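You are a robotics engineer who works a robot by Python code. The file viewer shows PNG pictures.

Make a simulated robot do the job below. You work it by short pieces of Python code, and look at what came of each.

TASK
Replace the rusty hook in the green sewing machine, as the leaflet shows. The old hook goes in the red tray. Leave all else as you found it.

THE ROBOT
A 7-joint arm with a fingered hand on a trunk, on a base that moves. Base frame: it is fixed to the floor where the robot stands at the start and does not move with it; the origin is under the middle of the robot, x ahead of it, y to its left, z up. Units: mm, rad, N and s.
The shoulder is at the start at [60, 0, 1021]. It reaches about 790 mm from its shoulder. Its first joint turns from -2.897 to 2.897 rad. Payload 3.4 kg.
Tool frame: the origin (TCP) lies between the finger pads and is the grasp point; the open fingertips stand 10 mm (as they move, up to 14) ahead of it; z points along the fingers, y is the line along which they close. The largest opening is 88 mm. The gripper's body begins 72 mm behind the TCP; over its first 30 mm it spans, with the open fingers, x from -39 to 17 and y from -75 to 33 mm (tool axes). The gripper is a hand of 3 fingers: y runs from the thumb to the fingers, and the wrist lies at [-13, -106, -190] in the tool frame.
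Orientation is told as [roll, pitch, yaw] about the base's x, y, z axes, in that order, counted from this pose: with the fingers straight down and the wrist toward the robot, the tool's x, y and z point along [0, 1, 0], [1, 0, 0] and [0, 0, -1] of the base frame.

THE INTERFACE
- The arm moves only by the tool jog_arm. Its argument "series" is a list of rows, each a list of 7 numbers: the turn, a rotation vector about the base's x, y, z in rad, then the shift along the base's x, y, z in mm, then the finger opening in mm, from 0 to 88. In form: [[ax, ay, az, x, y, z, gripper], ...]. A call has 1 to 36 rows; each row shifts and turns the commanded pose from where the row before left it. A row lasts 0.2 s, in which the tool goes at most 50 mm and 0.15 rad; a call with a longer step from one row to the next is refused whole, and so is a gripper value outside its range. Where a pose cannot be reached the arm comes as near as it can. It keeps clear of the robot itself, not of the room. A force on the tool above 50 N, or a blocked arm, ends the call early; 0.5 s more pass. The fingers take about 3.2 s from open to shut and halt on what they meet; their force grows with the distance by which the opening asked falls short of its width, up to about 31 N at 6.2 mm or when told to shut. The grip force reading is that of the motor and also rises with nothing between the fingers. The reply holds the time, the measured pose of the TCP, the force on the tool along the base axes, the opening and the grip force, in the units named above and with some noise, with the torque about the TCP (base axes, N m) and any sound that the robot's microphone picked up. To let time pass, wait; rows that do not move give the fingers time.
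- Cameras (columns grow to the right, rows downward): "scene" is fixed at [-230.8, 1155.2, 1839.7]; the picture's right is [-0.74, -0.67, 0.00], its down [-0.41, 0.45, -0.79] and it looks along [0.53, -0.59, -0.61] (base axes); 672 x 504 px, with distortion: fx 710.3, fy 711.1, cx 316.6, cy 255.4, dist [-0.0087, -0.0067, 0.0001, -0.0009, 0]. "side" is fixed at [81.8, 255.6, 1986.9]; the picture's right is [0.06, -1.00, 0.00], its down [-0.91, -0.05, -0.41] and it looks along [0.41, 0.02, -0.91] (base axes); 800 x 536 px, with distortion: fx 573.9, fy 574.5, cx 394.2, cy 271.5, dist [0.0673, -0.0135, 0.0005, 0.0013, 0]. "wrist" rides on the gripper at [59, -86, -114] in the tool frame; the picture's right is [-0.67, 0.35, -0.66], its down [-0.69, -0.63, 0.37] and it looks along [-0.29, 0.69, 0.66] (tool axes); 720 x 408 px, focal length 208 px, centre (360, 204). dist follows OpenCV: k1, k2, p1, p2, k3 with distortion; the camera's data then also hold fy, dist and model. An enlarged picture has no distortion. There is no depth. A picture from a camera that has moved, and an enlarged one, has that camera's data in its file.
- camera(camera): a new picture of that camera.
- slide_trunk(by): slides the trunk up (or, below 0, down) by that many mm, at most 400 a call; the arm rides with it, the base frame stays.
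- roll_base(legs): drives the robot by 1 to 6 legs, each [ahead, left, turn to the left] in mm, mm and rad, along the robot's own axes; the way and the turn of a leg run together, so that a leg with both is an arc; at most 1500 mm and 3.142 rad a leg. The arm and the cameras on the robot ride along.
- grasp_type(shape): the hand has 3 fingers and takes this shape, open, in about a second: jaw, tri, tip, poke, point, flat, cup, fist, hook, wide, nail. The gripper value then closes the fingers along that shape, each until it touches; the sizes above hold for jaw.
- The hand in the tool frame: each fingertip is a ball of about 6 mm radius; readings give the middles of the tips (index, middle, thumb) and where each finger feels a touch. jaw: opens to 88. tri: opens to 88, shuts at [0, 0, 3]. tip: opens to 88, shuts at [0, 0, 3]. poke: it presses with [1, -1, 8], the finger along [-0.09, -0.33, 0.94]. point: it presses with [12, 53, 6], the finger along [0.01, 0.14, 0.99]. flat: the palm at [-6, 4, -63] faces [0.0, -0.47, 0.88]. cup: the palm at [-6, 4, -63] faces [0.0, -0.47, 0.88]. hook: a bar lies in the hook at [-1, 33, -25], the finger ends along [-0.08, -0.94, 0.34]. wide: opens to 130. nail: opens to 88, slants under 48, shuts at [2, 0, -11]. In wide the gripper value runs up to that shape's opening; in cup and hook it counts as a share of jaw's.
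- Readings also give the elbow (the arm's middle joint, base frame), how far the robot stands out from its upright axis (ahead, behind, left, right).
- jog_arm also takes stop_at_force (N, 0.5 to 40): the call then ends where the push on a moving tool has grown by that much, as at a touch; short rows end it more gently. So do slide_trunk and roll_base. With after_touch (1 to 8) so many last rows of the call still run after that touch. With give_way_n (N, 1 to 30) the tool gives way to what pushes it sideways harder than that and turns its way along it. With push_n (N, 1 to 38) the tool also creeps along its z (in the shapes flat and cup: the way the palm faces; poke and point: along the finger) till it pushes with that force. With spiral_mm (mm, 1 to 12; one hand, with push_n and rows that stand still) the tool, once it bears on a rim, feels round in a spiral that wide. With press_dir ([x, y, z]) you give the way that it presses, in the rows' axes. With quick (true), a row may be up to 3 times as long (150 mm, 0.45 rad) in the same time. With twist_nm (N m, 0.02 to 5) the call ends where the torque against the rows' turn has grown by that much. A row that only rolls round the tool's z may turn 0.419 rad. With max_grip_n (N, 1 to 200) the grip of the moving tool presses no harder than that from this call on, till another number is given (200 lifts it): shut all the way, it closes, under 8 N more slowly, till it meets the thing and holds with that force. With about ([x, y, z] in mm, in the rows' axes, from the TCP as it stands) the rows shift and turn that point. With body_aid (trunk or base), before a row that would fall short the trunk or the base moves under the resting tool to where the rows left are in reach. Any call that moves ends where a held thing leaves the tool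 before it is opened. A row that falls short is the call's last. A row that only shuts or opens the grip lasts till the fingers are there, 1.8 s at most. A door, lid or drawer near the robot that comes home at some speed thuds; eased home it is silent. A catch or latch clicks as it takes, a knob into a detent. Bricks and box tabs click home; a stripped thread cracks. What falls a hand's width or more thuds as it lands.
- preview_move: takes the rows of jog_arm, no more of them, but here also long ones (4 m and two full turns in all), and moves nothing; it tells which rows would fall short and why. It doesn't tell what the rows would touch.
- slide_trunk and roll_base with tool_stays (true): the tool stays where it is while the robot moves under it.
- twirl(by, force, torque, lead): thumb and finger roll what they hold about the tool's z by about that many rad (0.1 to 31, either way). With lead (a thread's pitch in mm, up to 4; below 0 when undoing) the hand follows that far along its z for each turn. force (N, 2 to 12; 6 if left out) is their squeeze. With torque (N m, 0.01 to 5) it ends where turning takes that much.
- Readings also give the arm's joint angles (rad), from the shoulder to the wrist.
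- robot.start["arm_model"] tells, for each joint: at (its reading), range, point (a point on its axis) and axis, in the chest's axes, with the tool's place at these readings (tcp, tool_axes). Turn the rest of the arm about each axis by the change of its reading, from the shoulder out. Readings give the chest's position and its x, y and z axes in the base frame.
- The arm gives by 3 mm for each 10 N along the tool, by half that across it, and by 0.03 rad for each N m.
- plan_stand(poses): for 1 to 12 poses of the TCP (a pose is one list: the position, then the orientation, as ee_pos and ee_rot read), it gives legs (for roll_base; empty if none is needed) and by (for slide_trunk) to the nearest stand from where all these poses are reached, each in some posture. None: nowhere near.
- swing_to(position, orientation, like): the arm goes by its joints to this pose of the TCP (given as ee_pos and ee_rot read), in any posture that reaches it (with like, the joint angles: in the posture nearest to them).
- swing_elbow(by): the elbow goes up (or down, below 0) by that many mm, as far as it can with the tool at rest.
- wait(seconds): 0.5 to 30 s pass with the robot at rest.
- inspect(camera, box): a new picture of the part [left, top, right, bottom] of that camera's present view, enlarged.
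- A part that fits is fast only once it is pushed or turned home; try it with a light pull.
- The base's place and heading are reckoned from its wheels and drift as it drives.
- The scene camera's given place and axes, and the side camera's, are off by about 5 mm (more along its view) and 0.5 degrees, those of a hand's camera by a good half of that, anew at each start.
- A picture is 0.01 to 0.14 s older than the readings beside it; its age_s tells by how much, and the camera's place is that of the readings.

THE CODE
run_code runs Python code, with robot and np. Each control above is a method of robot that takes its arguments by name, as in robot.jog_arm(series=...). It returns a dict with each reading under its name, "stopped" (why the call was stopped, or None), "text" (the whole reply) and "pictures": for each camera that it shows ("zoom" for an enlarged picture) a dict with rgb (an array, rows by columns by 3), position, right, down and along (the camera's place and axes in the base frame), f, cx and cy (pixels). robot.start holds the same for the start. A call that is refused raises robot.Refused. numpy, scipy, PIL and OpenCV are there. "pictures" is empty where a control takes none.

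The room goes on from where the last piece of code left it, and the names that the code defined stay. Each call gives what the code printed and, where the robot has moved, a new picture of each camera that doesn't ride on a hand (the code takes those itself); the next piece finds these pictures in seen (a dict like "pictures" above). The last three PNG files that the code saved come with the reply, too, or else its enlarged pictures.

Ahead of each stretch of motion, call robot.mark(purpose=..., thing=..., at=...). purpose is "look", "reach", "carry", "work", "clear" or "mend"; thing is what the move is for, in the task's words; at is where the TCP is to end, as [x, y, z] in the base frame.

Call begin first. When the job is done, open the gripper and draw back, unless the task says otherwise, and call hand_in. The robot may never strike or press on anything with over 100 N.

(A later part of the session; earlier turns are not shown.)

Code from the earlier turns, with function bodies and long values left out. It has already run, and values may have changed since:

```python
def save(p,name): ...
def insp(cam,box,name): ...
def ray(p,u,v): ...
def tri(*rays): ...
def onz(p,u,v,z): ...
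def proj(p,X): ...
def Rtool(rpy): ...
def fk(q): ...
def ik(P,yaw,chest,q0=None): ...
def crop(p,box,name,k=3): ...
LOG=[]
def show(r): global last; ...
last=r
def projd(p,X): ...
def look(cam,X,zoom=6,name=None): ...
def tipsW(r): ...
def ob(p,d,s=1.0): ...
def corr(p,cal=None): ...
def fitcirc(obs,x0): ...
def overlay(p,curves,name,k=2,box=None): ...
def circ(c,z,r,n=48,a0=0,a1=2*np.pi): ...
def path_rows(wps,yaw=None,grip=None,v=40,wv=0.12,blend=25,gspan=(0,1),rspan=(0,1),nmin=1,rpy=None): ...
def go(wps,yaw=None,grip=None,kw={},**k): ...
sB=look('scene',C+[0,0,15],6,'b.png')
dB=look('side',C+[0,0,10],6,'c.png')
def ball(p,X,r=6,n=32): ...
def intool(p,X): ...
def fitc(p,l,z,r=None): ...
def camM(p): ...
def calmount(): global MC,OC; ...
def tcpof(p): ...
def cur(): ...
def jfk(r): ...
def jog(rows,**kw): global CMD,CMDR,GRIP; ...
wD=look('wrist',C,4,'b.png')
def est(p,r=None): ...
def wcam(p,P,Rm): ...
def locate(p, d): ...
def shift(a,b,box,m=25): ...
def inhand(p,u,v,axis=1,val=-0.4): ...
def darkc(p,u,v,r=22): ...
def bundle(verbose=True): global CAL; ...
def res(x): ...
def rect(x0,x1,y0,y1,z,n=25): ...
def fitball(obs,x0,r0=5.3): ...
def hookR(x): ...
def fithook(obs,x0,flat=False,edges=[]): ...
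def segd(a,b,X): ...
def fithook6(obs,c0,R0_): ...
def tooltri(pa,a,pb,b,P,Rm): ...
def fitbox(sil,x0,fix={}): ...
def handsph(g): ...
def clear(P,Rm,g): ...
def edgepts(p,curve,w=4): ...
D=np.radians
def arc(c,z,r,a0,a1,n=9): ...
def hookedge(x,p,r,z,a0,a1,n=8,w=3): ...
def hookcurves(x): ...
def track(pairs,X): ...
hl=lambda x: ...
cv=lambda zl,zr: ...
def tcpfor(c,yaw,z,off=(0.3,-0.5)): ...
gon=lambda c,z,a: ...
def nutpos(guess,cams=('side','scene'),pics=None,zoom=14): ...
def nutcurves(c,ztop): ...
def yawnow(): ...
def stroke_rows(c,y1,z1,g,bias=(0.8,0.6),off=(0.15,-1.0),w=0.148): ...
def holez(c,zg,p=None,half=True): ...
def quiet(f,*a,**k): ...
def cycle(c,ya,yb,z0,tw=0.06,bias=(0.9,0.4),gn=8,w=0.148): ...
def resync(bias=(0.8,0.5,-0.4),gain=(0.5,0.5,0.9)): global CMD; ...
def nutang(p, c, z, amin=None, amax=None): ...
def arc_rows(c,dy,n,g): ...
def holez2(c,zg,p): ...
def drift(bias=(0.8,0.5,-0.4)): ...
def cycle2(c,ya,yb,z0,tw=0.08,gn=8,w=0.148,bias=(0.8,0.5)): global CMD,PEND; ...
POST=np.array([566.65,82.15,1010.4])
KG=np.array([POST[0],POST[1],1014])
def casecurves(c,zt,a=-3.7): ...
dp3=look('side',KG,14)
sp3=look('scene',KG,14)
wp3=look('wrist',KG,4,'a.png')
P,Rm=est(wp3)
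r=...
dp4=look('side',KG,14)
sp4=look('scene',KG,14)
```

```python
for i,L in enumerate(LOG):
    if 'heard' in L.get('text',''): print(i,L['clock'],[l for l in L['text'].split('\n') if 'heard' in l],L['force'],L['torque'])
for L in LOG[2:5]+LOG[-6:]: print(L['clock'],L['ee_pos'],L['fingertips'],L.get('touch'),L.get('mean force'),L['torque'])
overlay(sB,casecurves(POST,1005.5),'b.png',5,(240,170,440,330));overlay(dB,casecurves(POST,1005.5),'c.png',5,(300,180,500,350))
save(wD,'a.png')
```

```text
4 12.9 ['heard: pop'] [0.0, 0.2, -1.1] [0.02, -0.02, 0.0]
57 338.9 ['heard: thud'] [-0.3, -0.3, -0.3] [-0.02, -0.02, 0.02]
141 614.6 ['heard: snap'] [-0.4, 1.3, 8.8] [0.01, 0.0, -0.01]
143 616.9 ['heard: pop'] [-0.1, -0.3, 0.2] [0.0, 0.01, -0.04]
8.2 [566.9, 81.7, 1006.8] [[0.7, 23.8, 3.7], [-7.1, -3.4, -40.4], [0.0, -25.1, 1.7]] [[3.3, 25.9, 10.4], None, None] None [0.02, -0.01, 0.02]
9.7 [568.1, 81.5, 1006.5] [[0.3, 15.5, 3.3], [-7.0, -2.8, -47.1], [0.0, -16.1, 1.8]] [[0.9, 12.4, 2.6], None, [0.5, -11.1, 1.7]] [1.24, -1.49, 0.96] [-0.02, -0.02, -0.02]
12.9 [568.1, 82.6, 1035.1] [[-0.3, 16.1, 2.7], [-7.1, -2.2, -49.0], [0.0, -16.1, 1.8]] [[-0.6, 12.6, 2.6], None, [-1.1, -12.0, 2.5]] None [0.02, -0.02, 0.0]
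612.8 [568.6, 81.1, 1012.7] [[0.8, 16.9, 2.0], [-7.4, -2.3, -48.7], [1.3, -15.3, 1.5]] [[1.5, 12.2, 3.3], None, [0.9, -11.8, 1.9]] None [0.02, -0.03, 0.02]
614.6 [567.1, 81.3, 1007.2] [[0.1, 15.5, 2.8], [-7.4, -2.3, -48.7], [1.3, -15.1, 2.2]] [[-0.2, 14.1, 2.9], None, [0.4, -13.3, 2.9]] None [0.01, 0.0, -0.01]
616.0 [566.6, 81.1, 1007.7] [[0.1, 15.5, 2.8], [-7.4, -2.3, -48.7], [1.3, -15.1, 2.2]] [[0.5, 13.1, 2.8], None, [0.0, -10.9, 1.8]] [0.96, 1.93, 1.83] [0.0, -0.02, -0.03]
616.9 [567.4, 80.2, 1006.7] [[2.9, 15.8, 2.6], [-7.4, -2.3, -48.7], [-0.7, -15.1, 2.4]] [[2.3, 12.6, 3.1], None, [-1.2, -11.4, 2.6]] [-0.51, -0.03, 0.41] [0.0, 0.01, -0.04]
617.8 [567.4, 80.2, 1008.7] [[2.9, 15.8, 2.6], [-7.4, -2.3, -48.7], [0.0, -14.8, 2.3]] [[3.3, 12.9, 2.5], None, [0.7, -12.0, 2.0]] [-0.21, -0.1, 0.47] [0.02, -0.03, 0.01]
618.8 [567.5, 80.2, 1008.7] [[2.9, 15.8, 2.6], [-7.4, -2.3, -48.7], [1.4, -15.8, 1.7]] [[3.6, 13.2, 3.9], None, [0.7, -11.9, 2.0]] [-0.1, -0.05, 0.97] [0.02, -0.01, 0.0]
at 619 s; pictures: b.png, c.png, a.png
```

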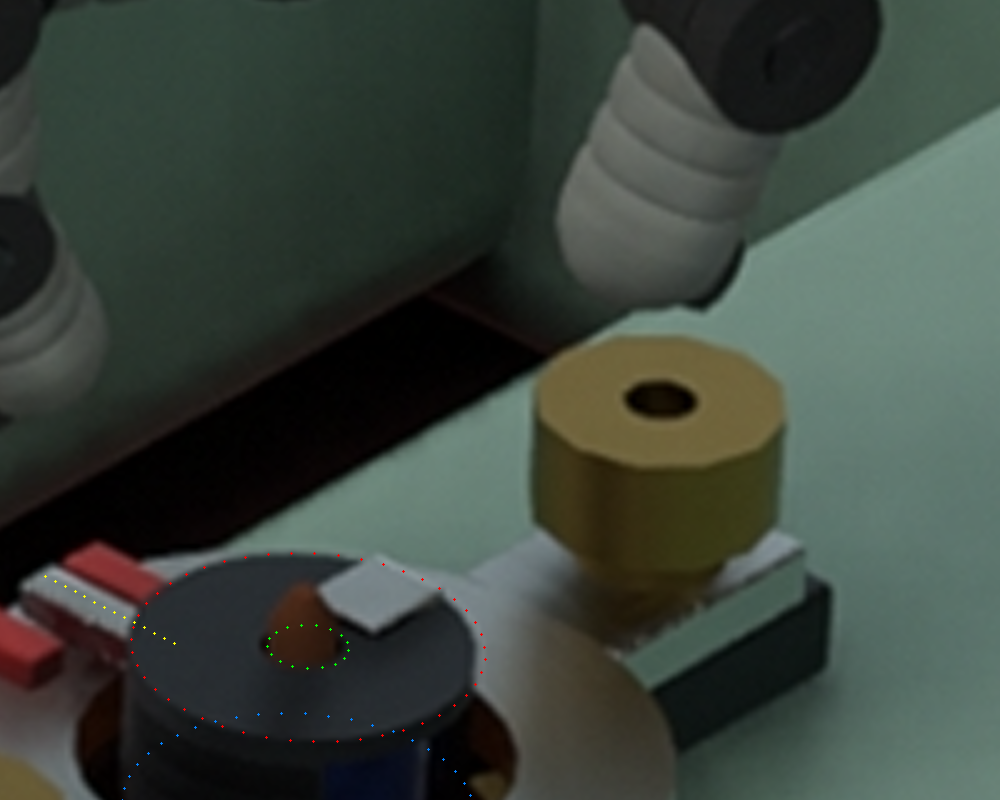

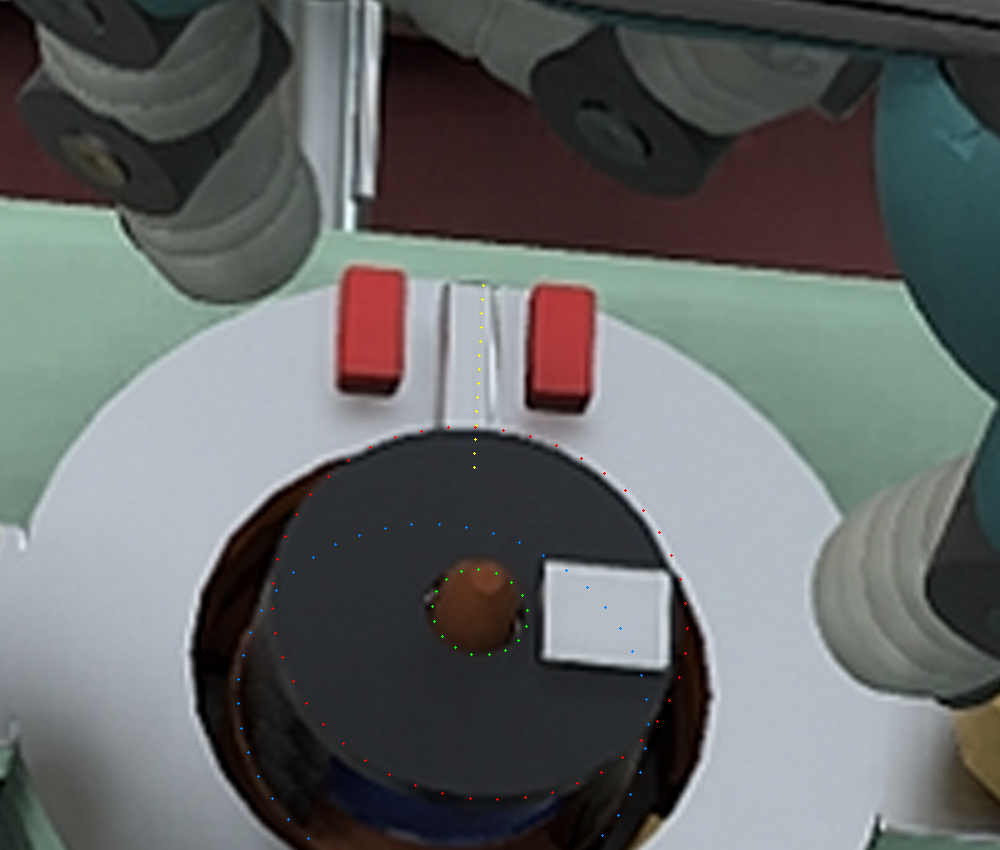

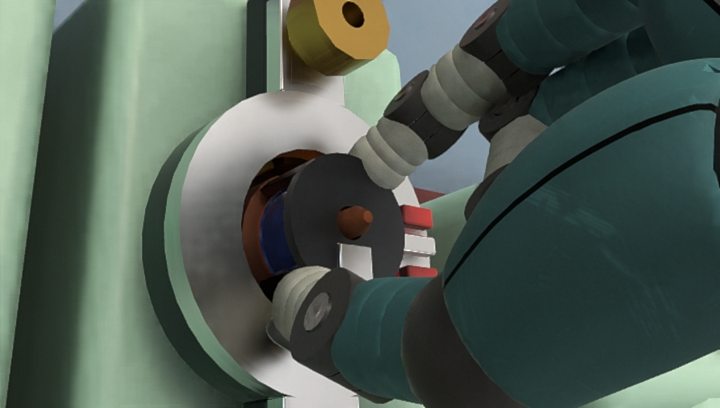

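```python
robot.mark(purpose="mend",thing="bobbin case",at=[567.8,80.5,1006.8])
r=quiet(jog,[[0,0,D(-1),0,0,2,15],[0,0,D(-1.2),0,0,3,15],[0,0,D(-1.2),0,0,3,15],[0,0,D(-0.8),0,0,2,15]],max_grip_n=9,stop_at_force=5)
print(r['fingertips'])
dp4=look('side',KG,14);sp4=look('scene',KG,14);wp4=look('wrist',KG,4,'a.png');P,Rm=est(wp4);print(P)
overlay(dp4,casecurves(POST,P[2]-1.8),'c.png',2);overlay(sp4,casecurves(POST,P[2]-1.8),'b.png',2)
```

```text
620.0 [567.5, 79.5, 1018.3] 41.9 F [-0.6, 0.9, 0.4] T [0.0, 0.02, 0.0] gap 20.9 9.1 [[0.1, 12.6, 3.3], None, [2.2, -11.6, 1.9]]  
[[-0.2, 15.9, 3.2], [-7.4, -2.3, -48.7], [3.2, -16.2, 2.0]]
[ 567.414   79.781 1017.622]
at 620 s; pictures: scene, side, a.png, c.png, b.png
```

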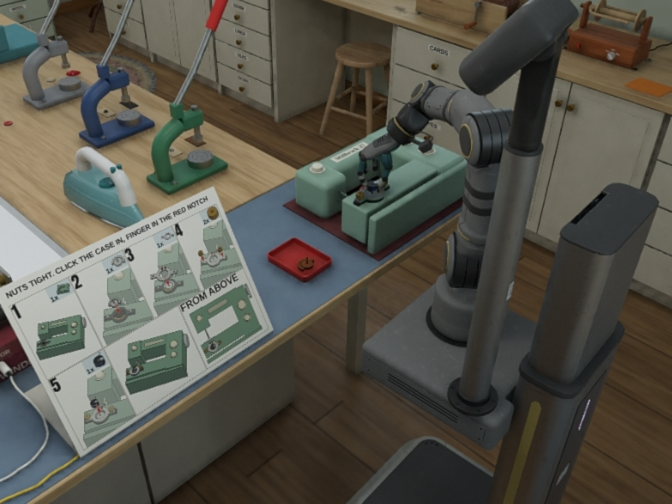

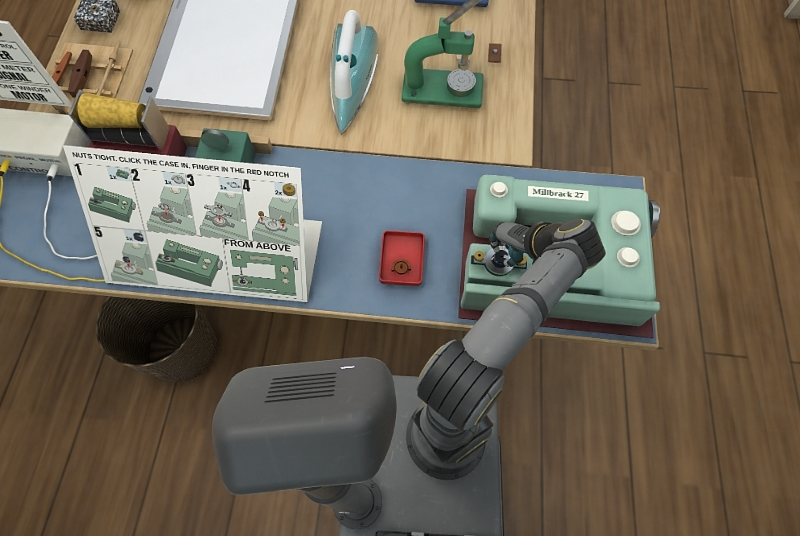

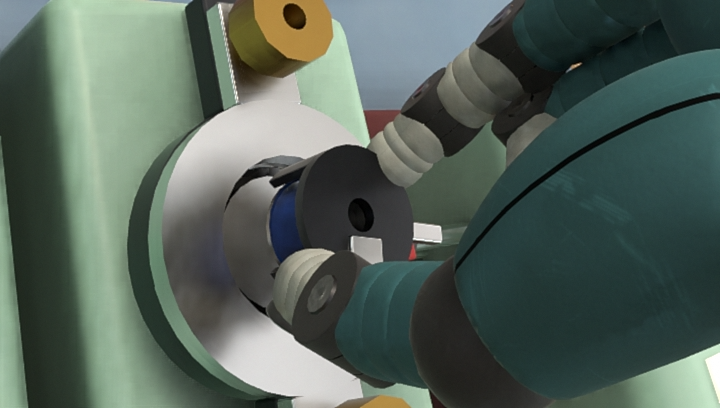

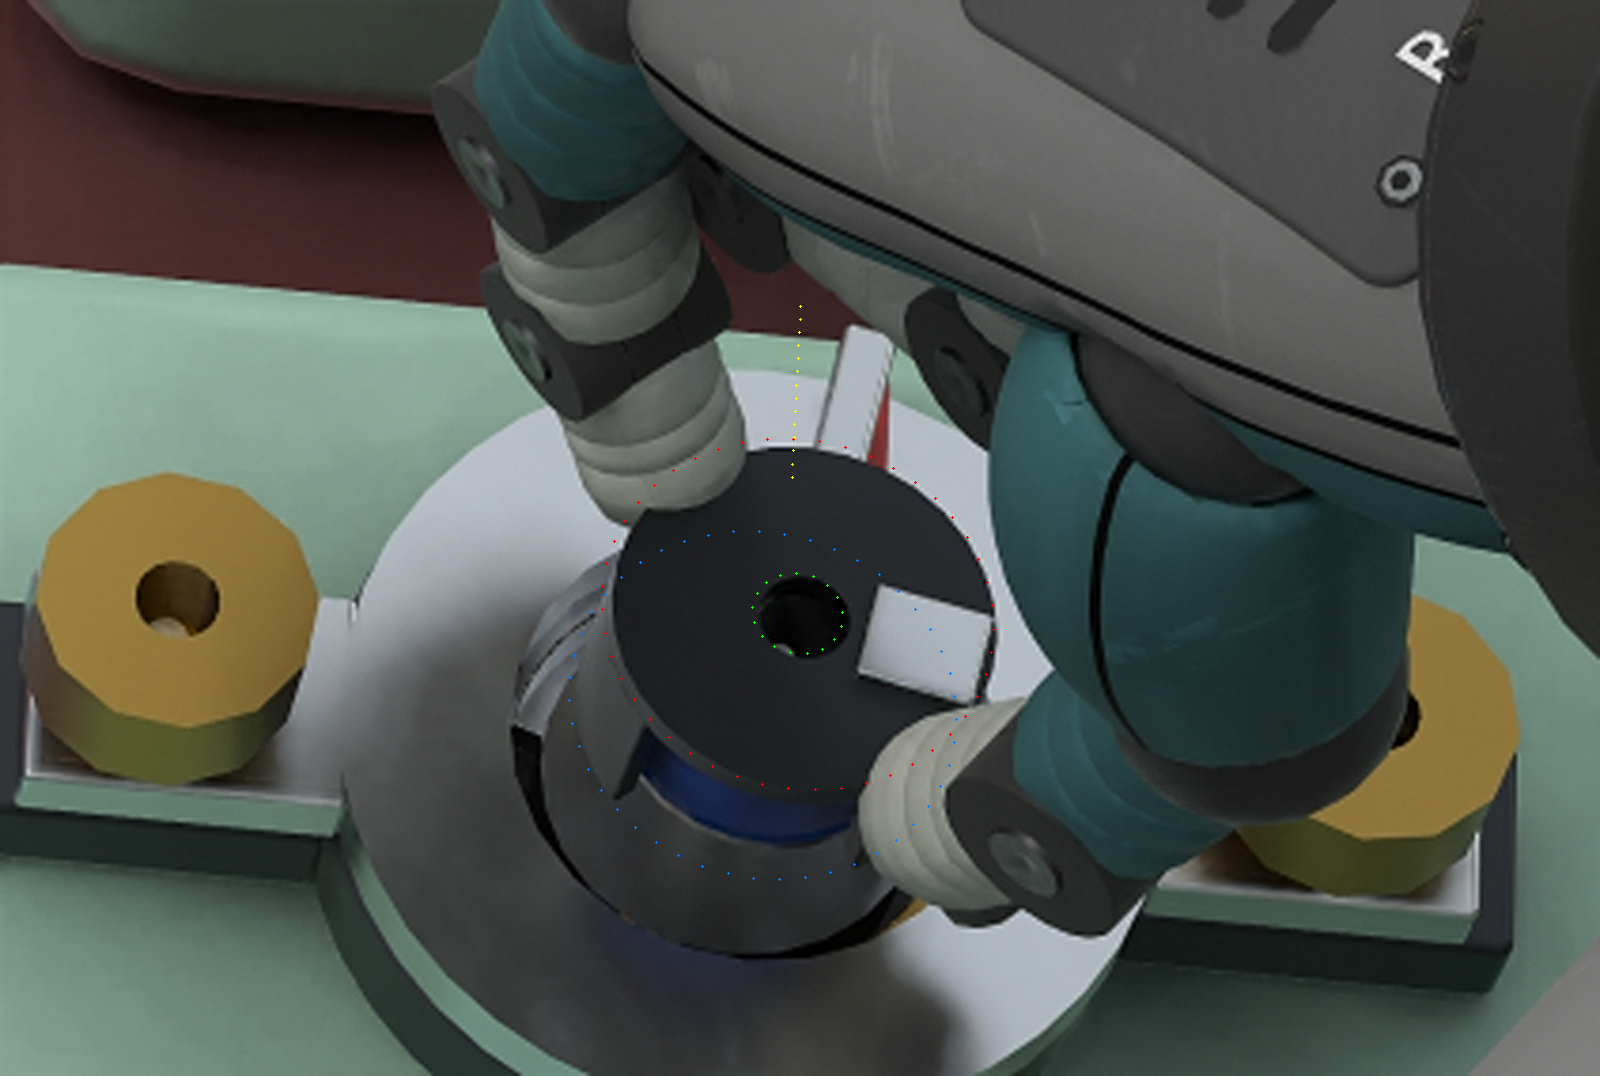

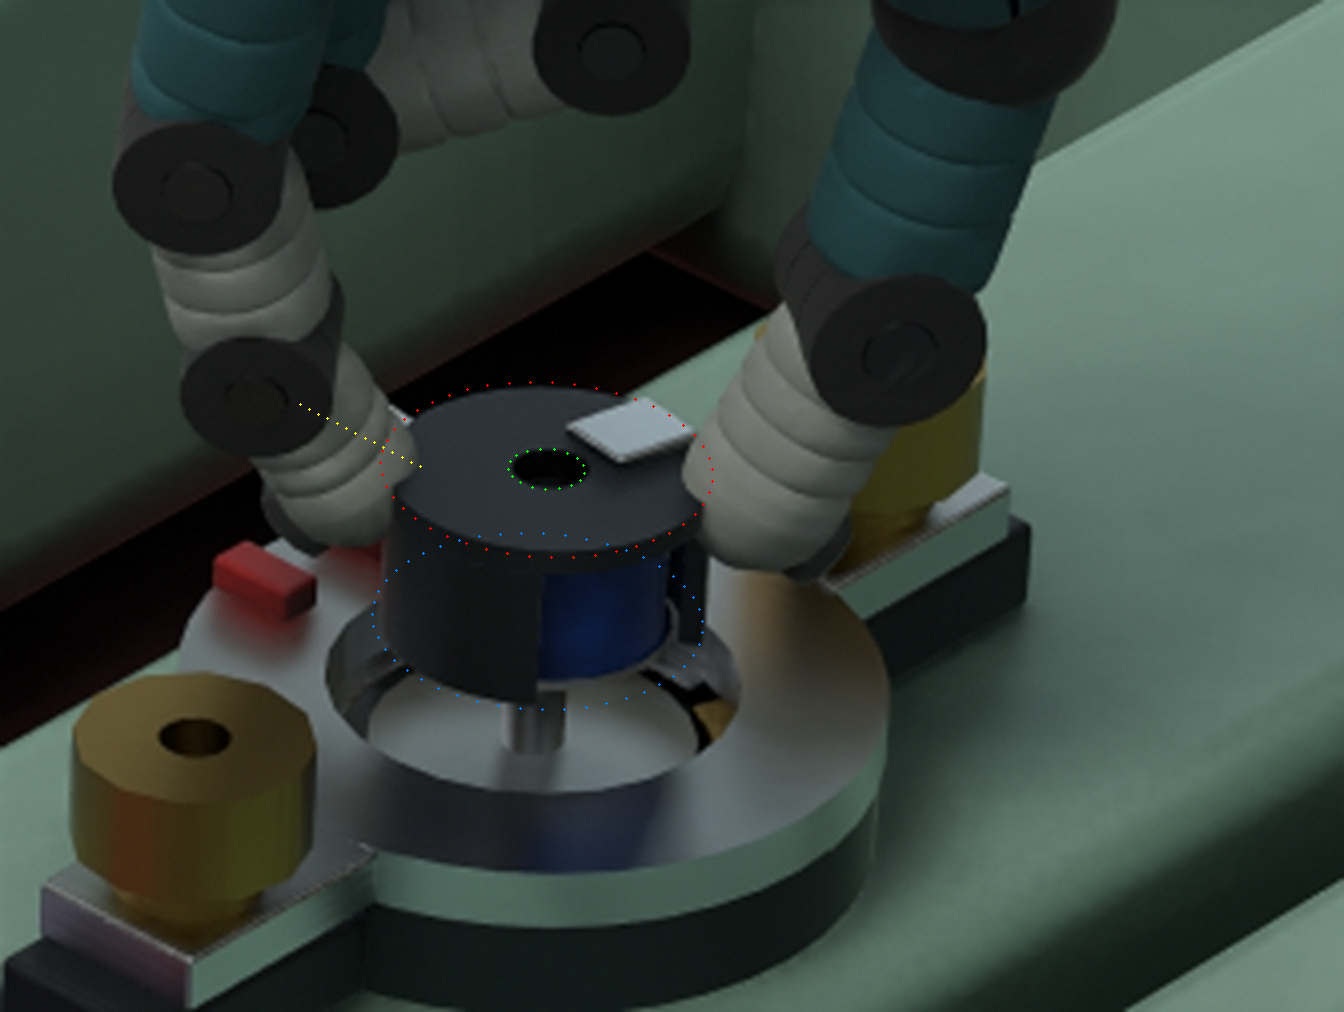

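```python
ft=onz(corr(dp4),*hl((872,330)),P[2]-1.8-5.6);print(np.degrees(np.arctan2(*(ft-[566.5,81.7,0])[1::-1])))
r=quiet(jog,[[0,0,D(3),-0.1,0.4,-1.2,15],[0,0,D(4),-0.1,0.5,-1.8,15],[0,0,D(3),-0.1,0.3,-1.5,15]],stop_at_force=5)
print(r['fingertips'])
dp4=look('side',KG,14);sp4=look('scene',KG,14);wp4=look('wrist',KG,4,'a.png');P,Rm=est(wp4);print(P)
overlay(dp4,casecurves(POST,P[2]-1.8),'c.png',2);overlay(sp4,casecurves(POST,P[2]-1.8),'b.png',2)
```

```text
-13.87204233324886
621.1 [565.8, 82.9, 1012.8] 51.7 F [0.3, 0.1, -0.6] T [-0.01, 0.01, 0.0] gap 21.2 8.7 [[0.9, 13.0, 2.6], None, [0.4, -11.7, 2.3]]  
[[-0.2, 15.9, 3.2], [-7.4, -2.3, -48.7], [1.1, -15.3, 2.6]]
[ 566.465   81.98  1012.616]
at 621 s; pictures: scene, side, a.png, c.png, b.png
```

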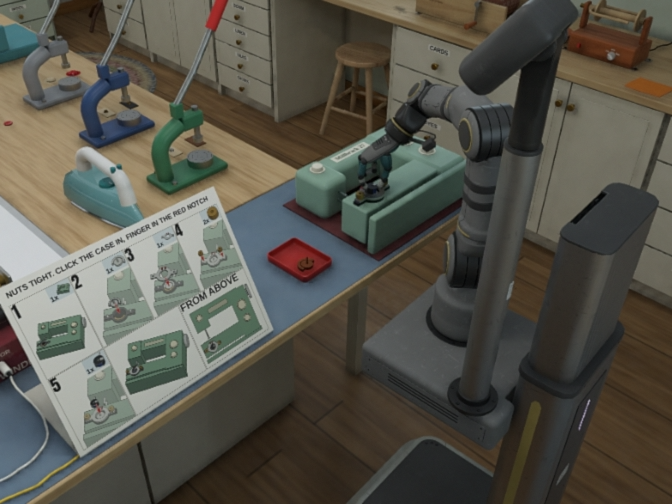

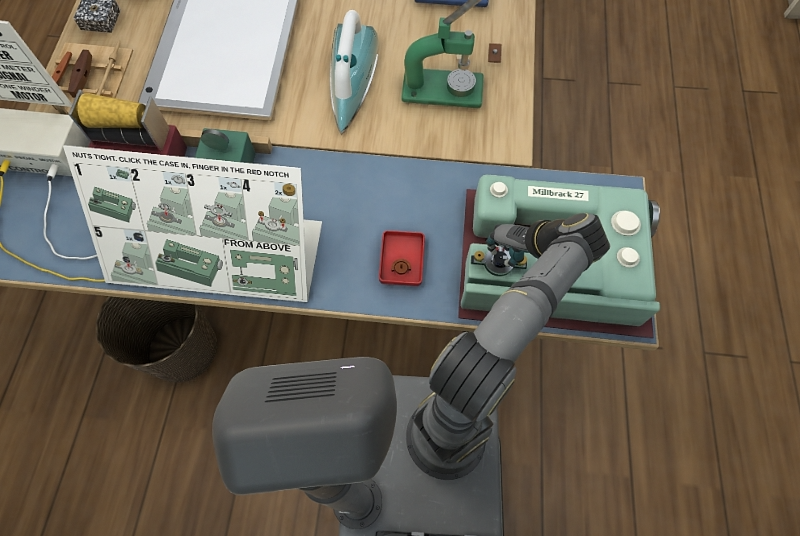

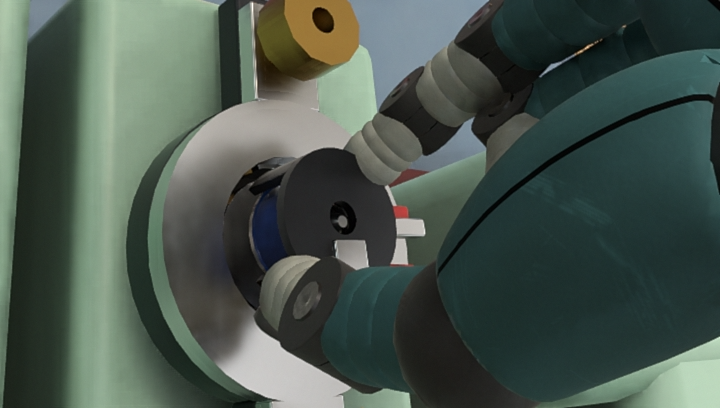

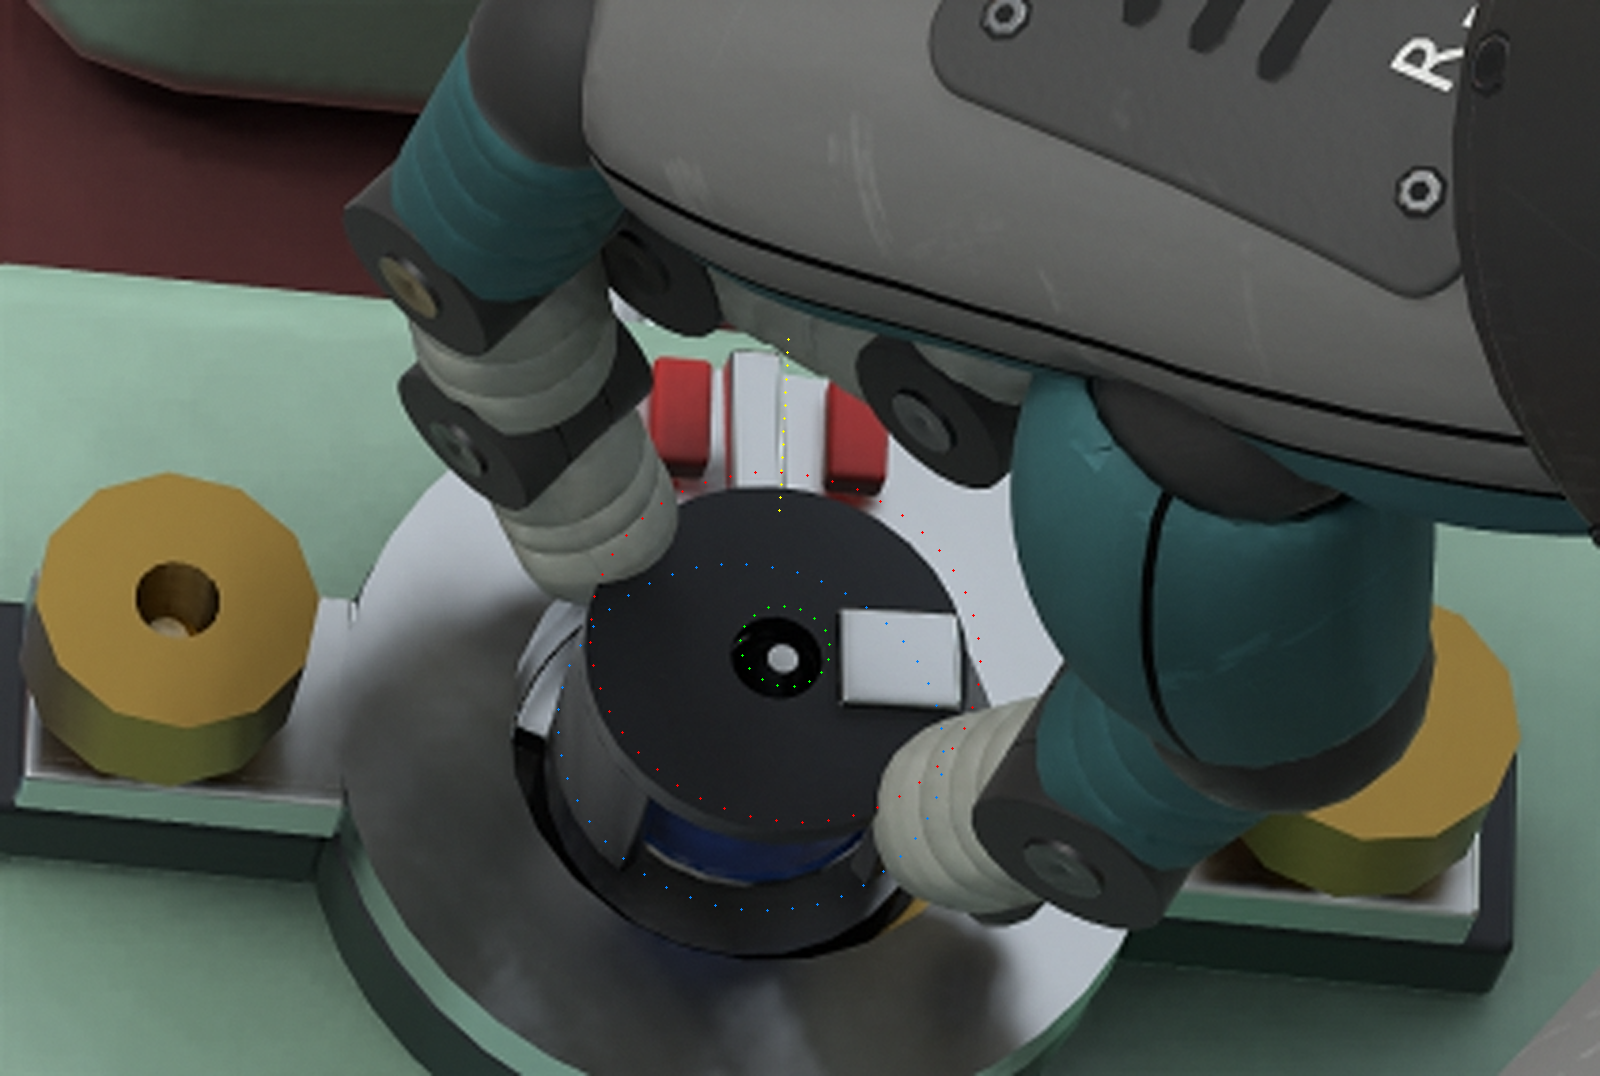

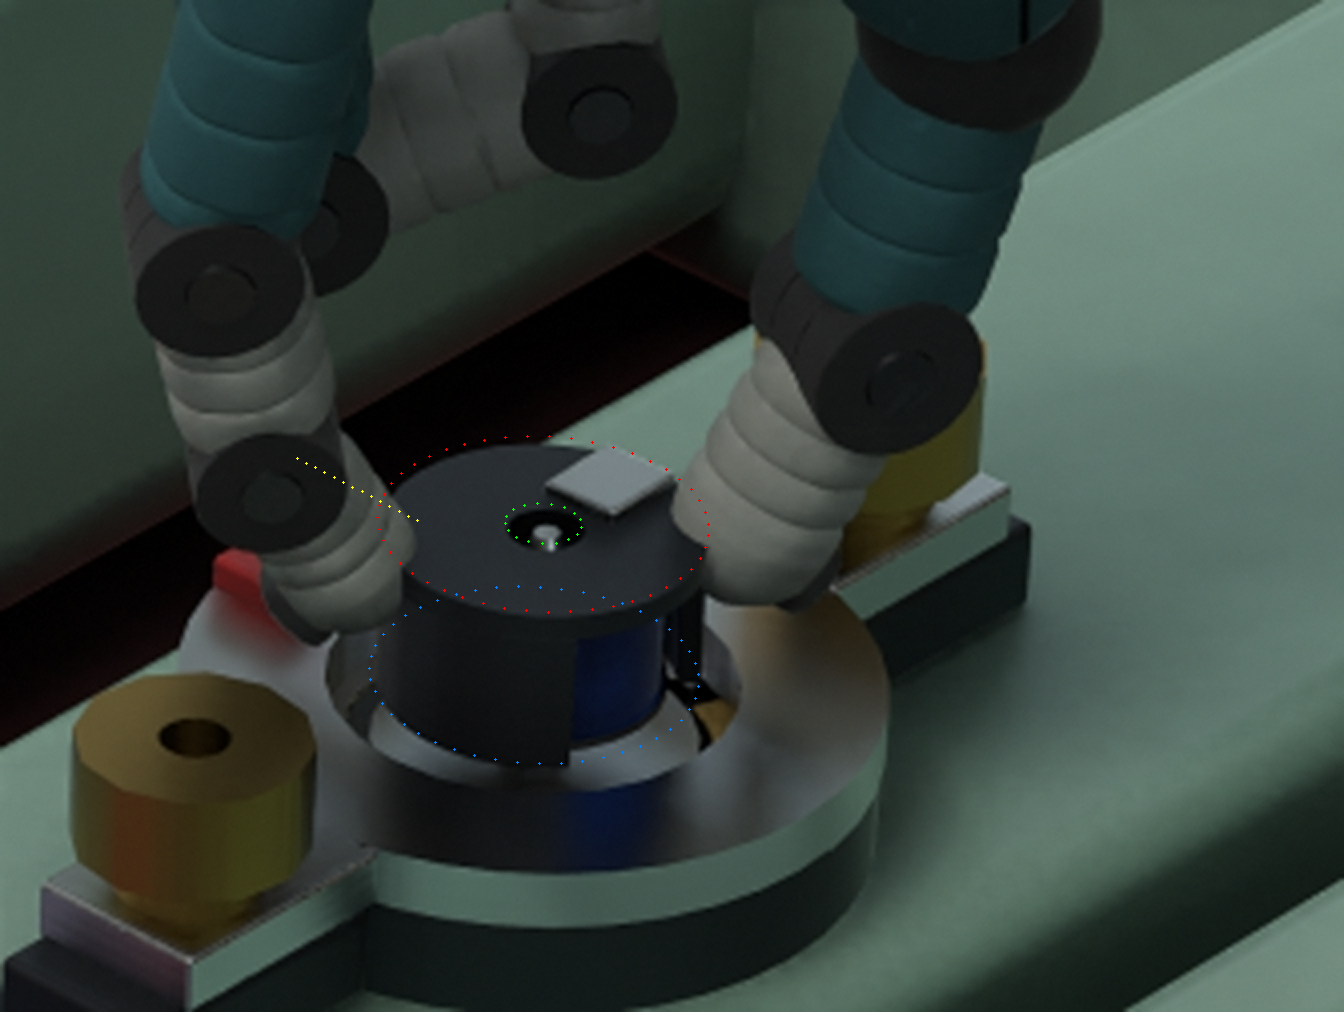

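```python
robot.mark(purpose="work",thing="bobbin case",at=[567.0,81.8,1006.6])
r=quiet(jog,[[0,0,D(-1.8),0.4,-0.2,-1.2,15],[0,0,0,0,0,-1.6,15]]+[[0,0,0,0,0,-1,15]]*5,stop_at_force=10)
print(r['fingertips'])
dp3=look('side',KG,14);sp3=look('scene',KG,14);wp3=look('wrist',KG,4,'a.png');P,Rm=est(wp3);print(P)
overlay(dp3,casecurves(POST,1005.5),'c.png',2);overlay(sp3,casecurves(POST,1005.5),'b.png',2)
```

```text
622.8 [566.3, 81.4, 1007.4] 50.1 F [-0.9, -0.3, 3.6] T [0.04, -0.02, -0.02] gap 22.2 9.2 [[1.1, 12.8, 4.6], None, [-1.0, -12.3, 1.8]]  
['heard: snap']
[[-0.2, 15.9, 3.2], [-7.4, -2.3, -48.7], [-0.9, -15.9, 1.6]]
[ 566.839   81.291 1006.894]
at 623 s; pictures: scene, side, a.png, c.png, b.png
```

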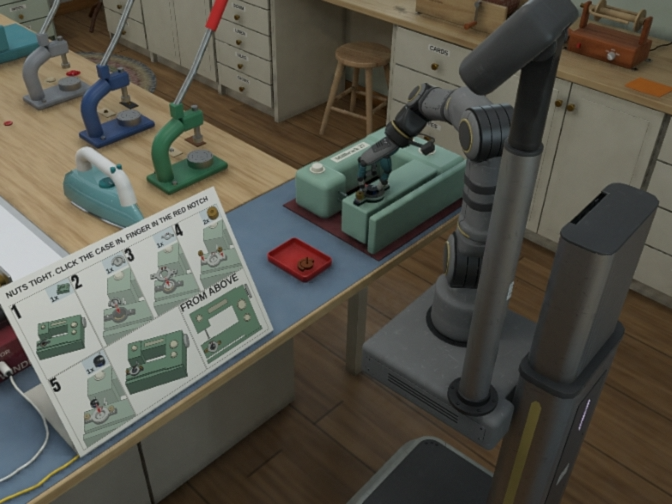

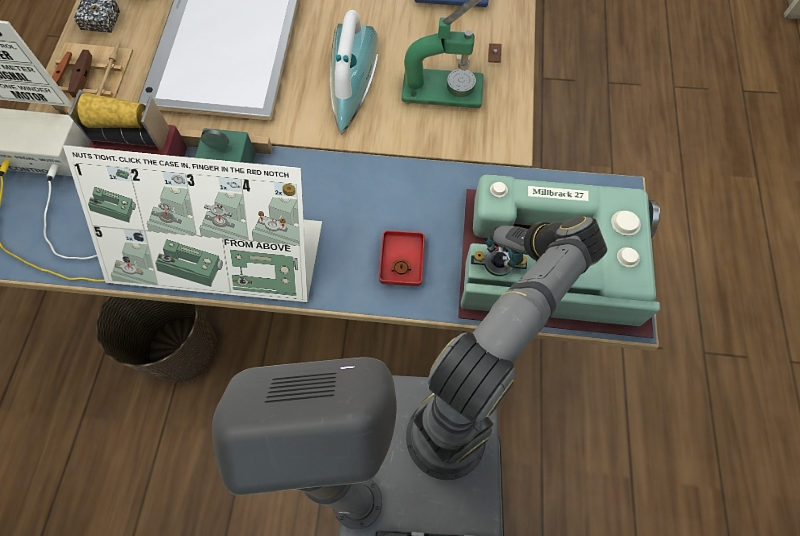

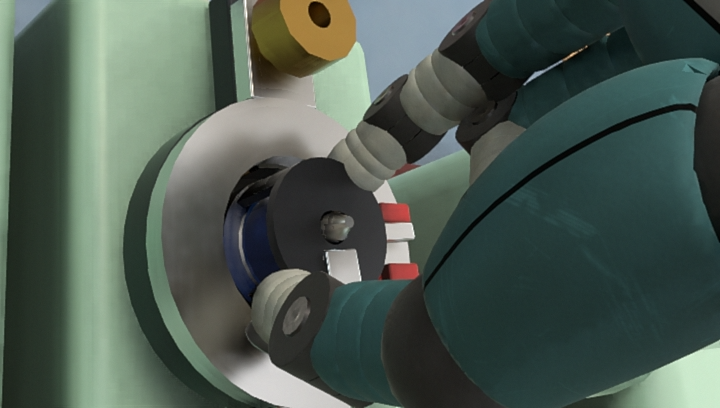

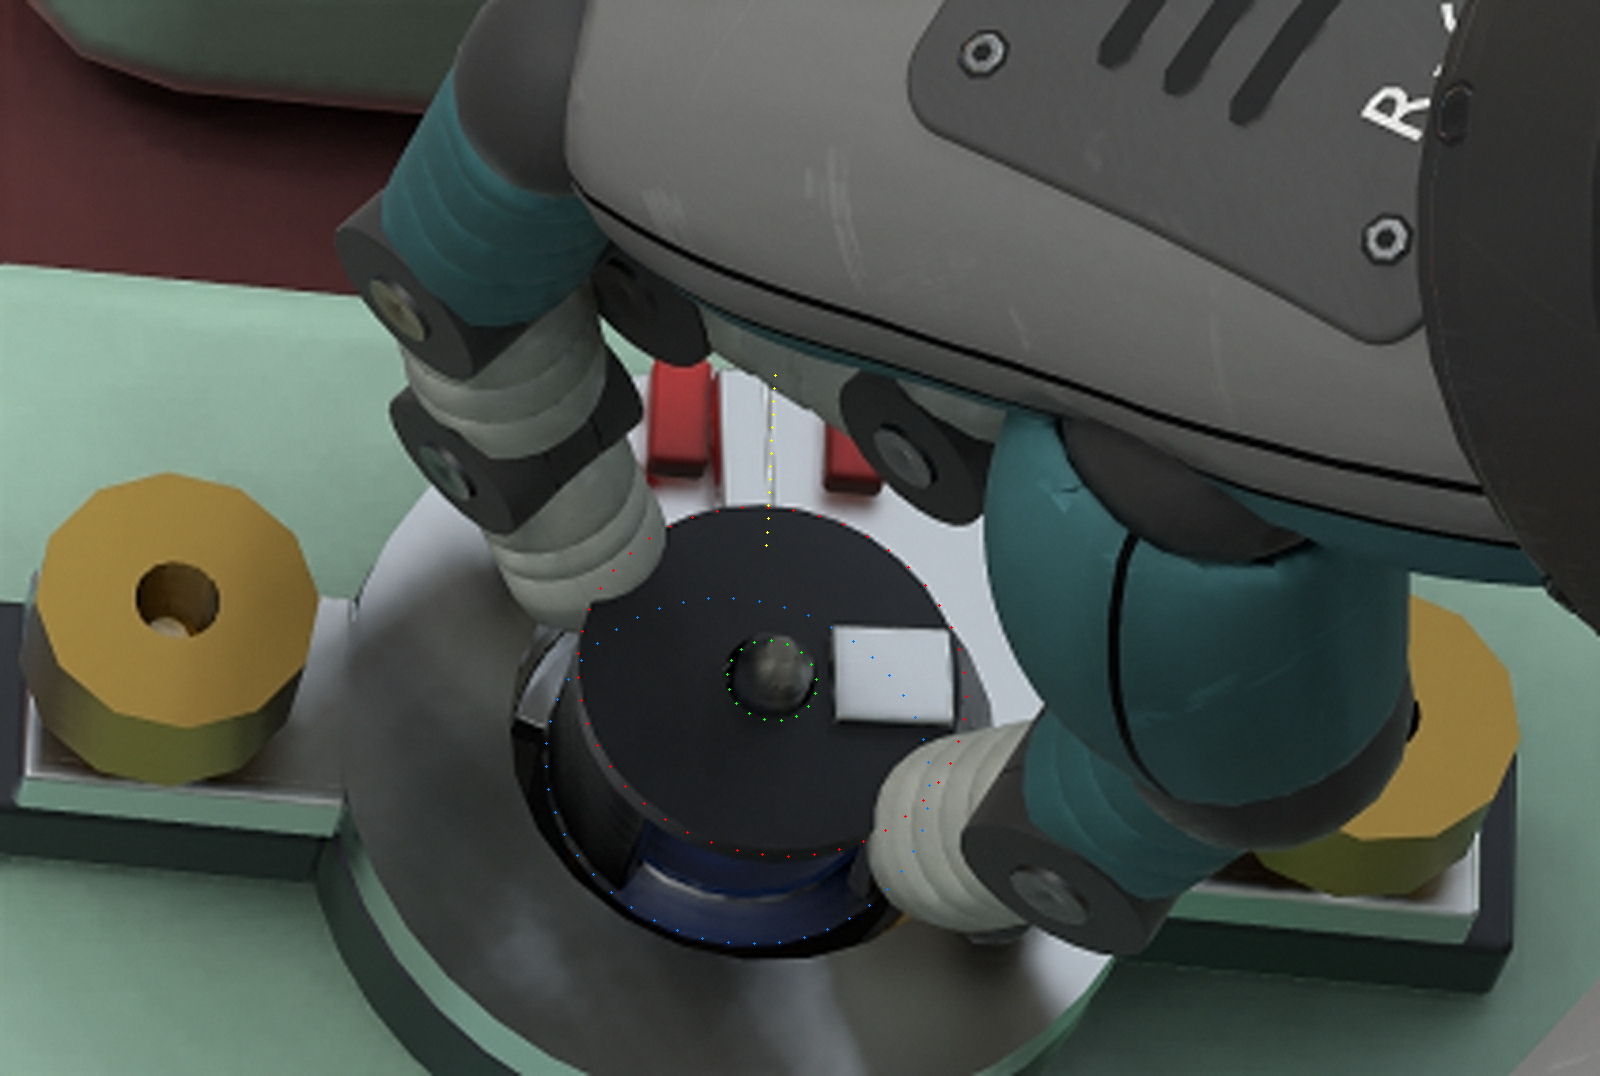

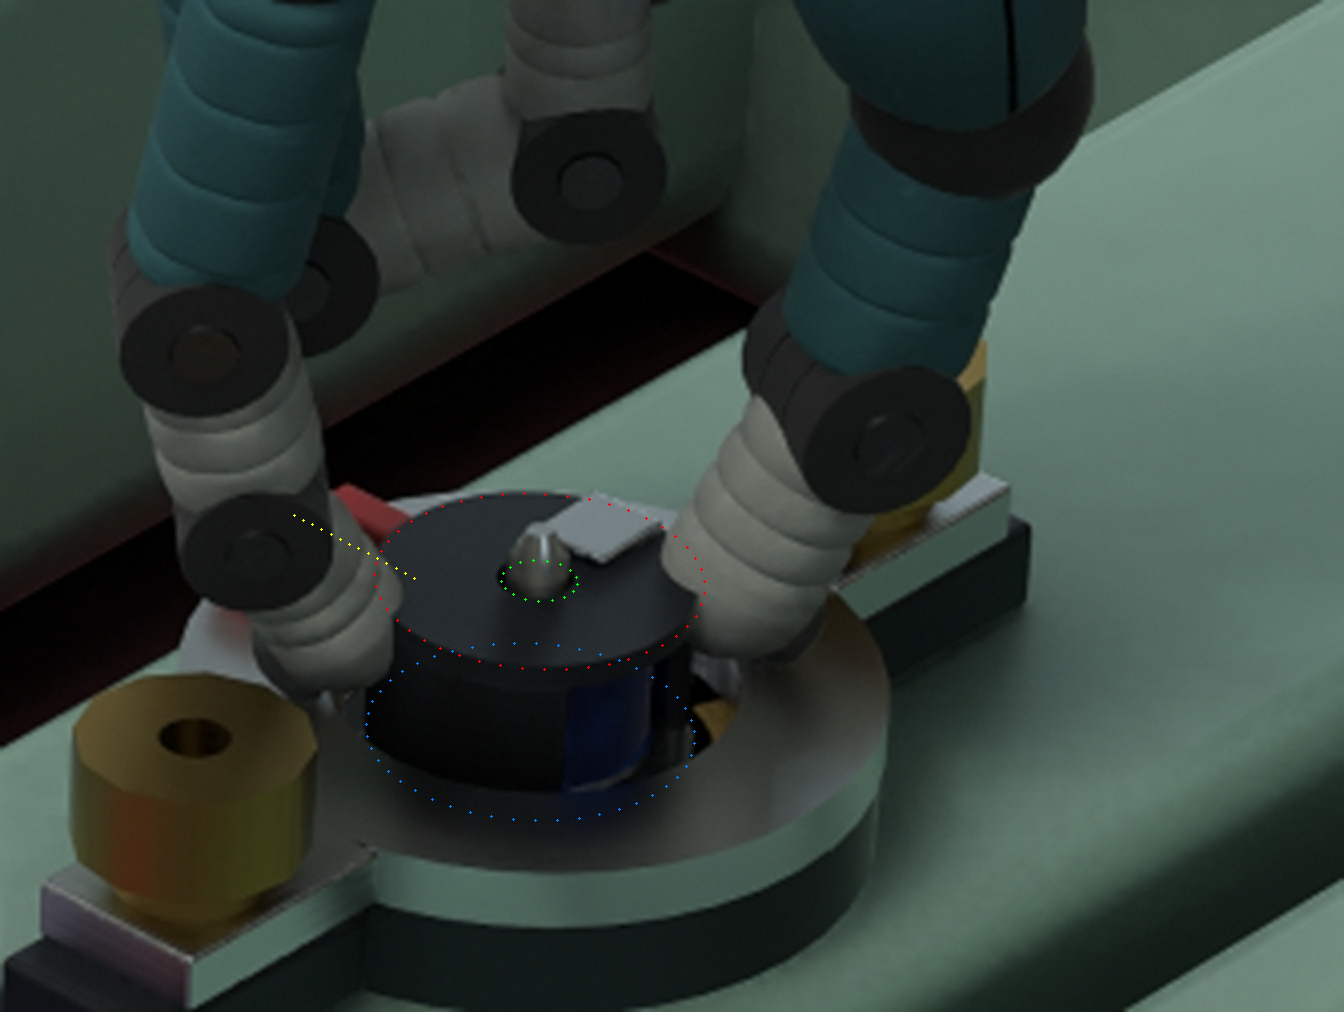

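```python
still=[[0,0,0,0,0,0,15]]*3
r=quiet(jog,[[0,0,0,0,0,0.6,15],[0,0,0,0,0,0.6,15],[0,0,0,0,0,0.6,15]]+still,max_grip_n=5)
def rep():
    global dp4,sp4
    dp4=look('side',KG,14);sp4=look('scene',KG,14)
    print(last.get('mean force'),last['fingertips'],track([(dp3,dp4,(355,300,480,365)),(sp3,sp4,(225,250,325,340))],np.array([*POST[:2],1005.5])))
rep()
overlay(dp4,casecurves(POST,1005.5),'c.png',2);overlay(sp4,casecurves(POST,1005.5),'b.png',2)
```

```text
624.0 [566.7, 81.4, 1007.8] 50.1 F [0.3, 0.1, -0.1] T [0.01, -0.01, 0.04] gap 21.1 4.9 [[1.2, 12.1, 3.4], None, [-0.1, -12.4, 1.6]]  
['heard: pop']
[3.375 1.75 ] 0.984
[0.875 0.75 ] 0.984
[0.06, -0.04, -0.16] [[0.8, 15.6, 2.1], [-7.4, -2.3, -48.7], [-0.3, -16.2, 2.3]] [ 0.075 -0.507 -0.467]
at 624 s; pictures: scene, side, c.png, b.png
```

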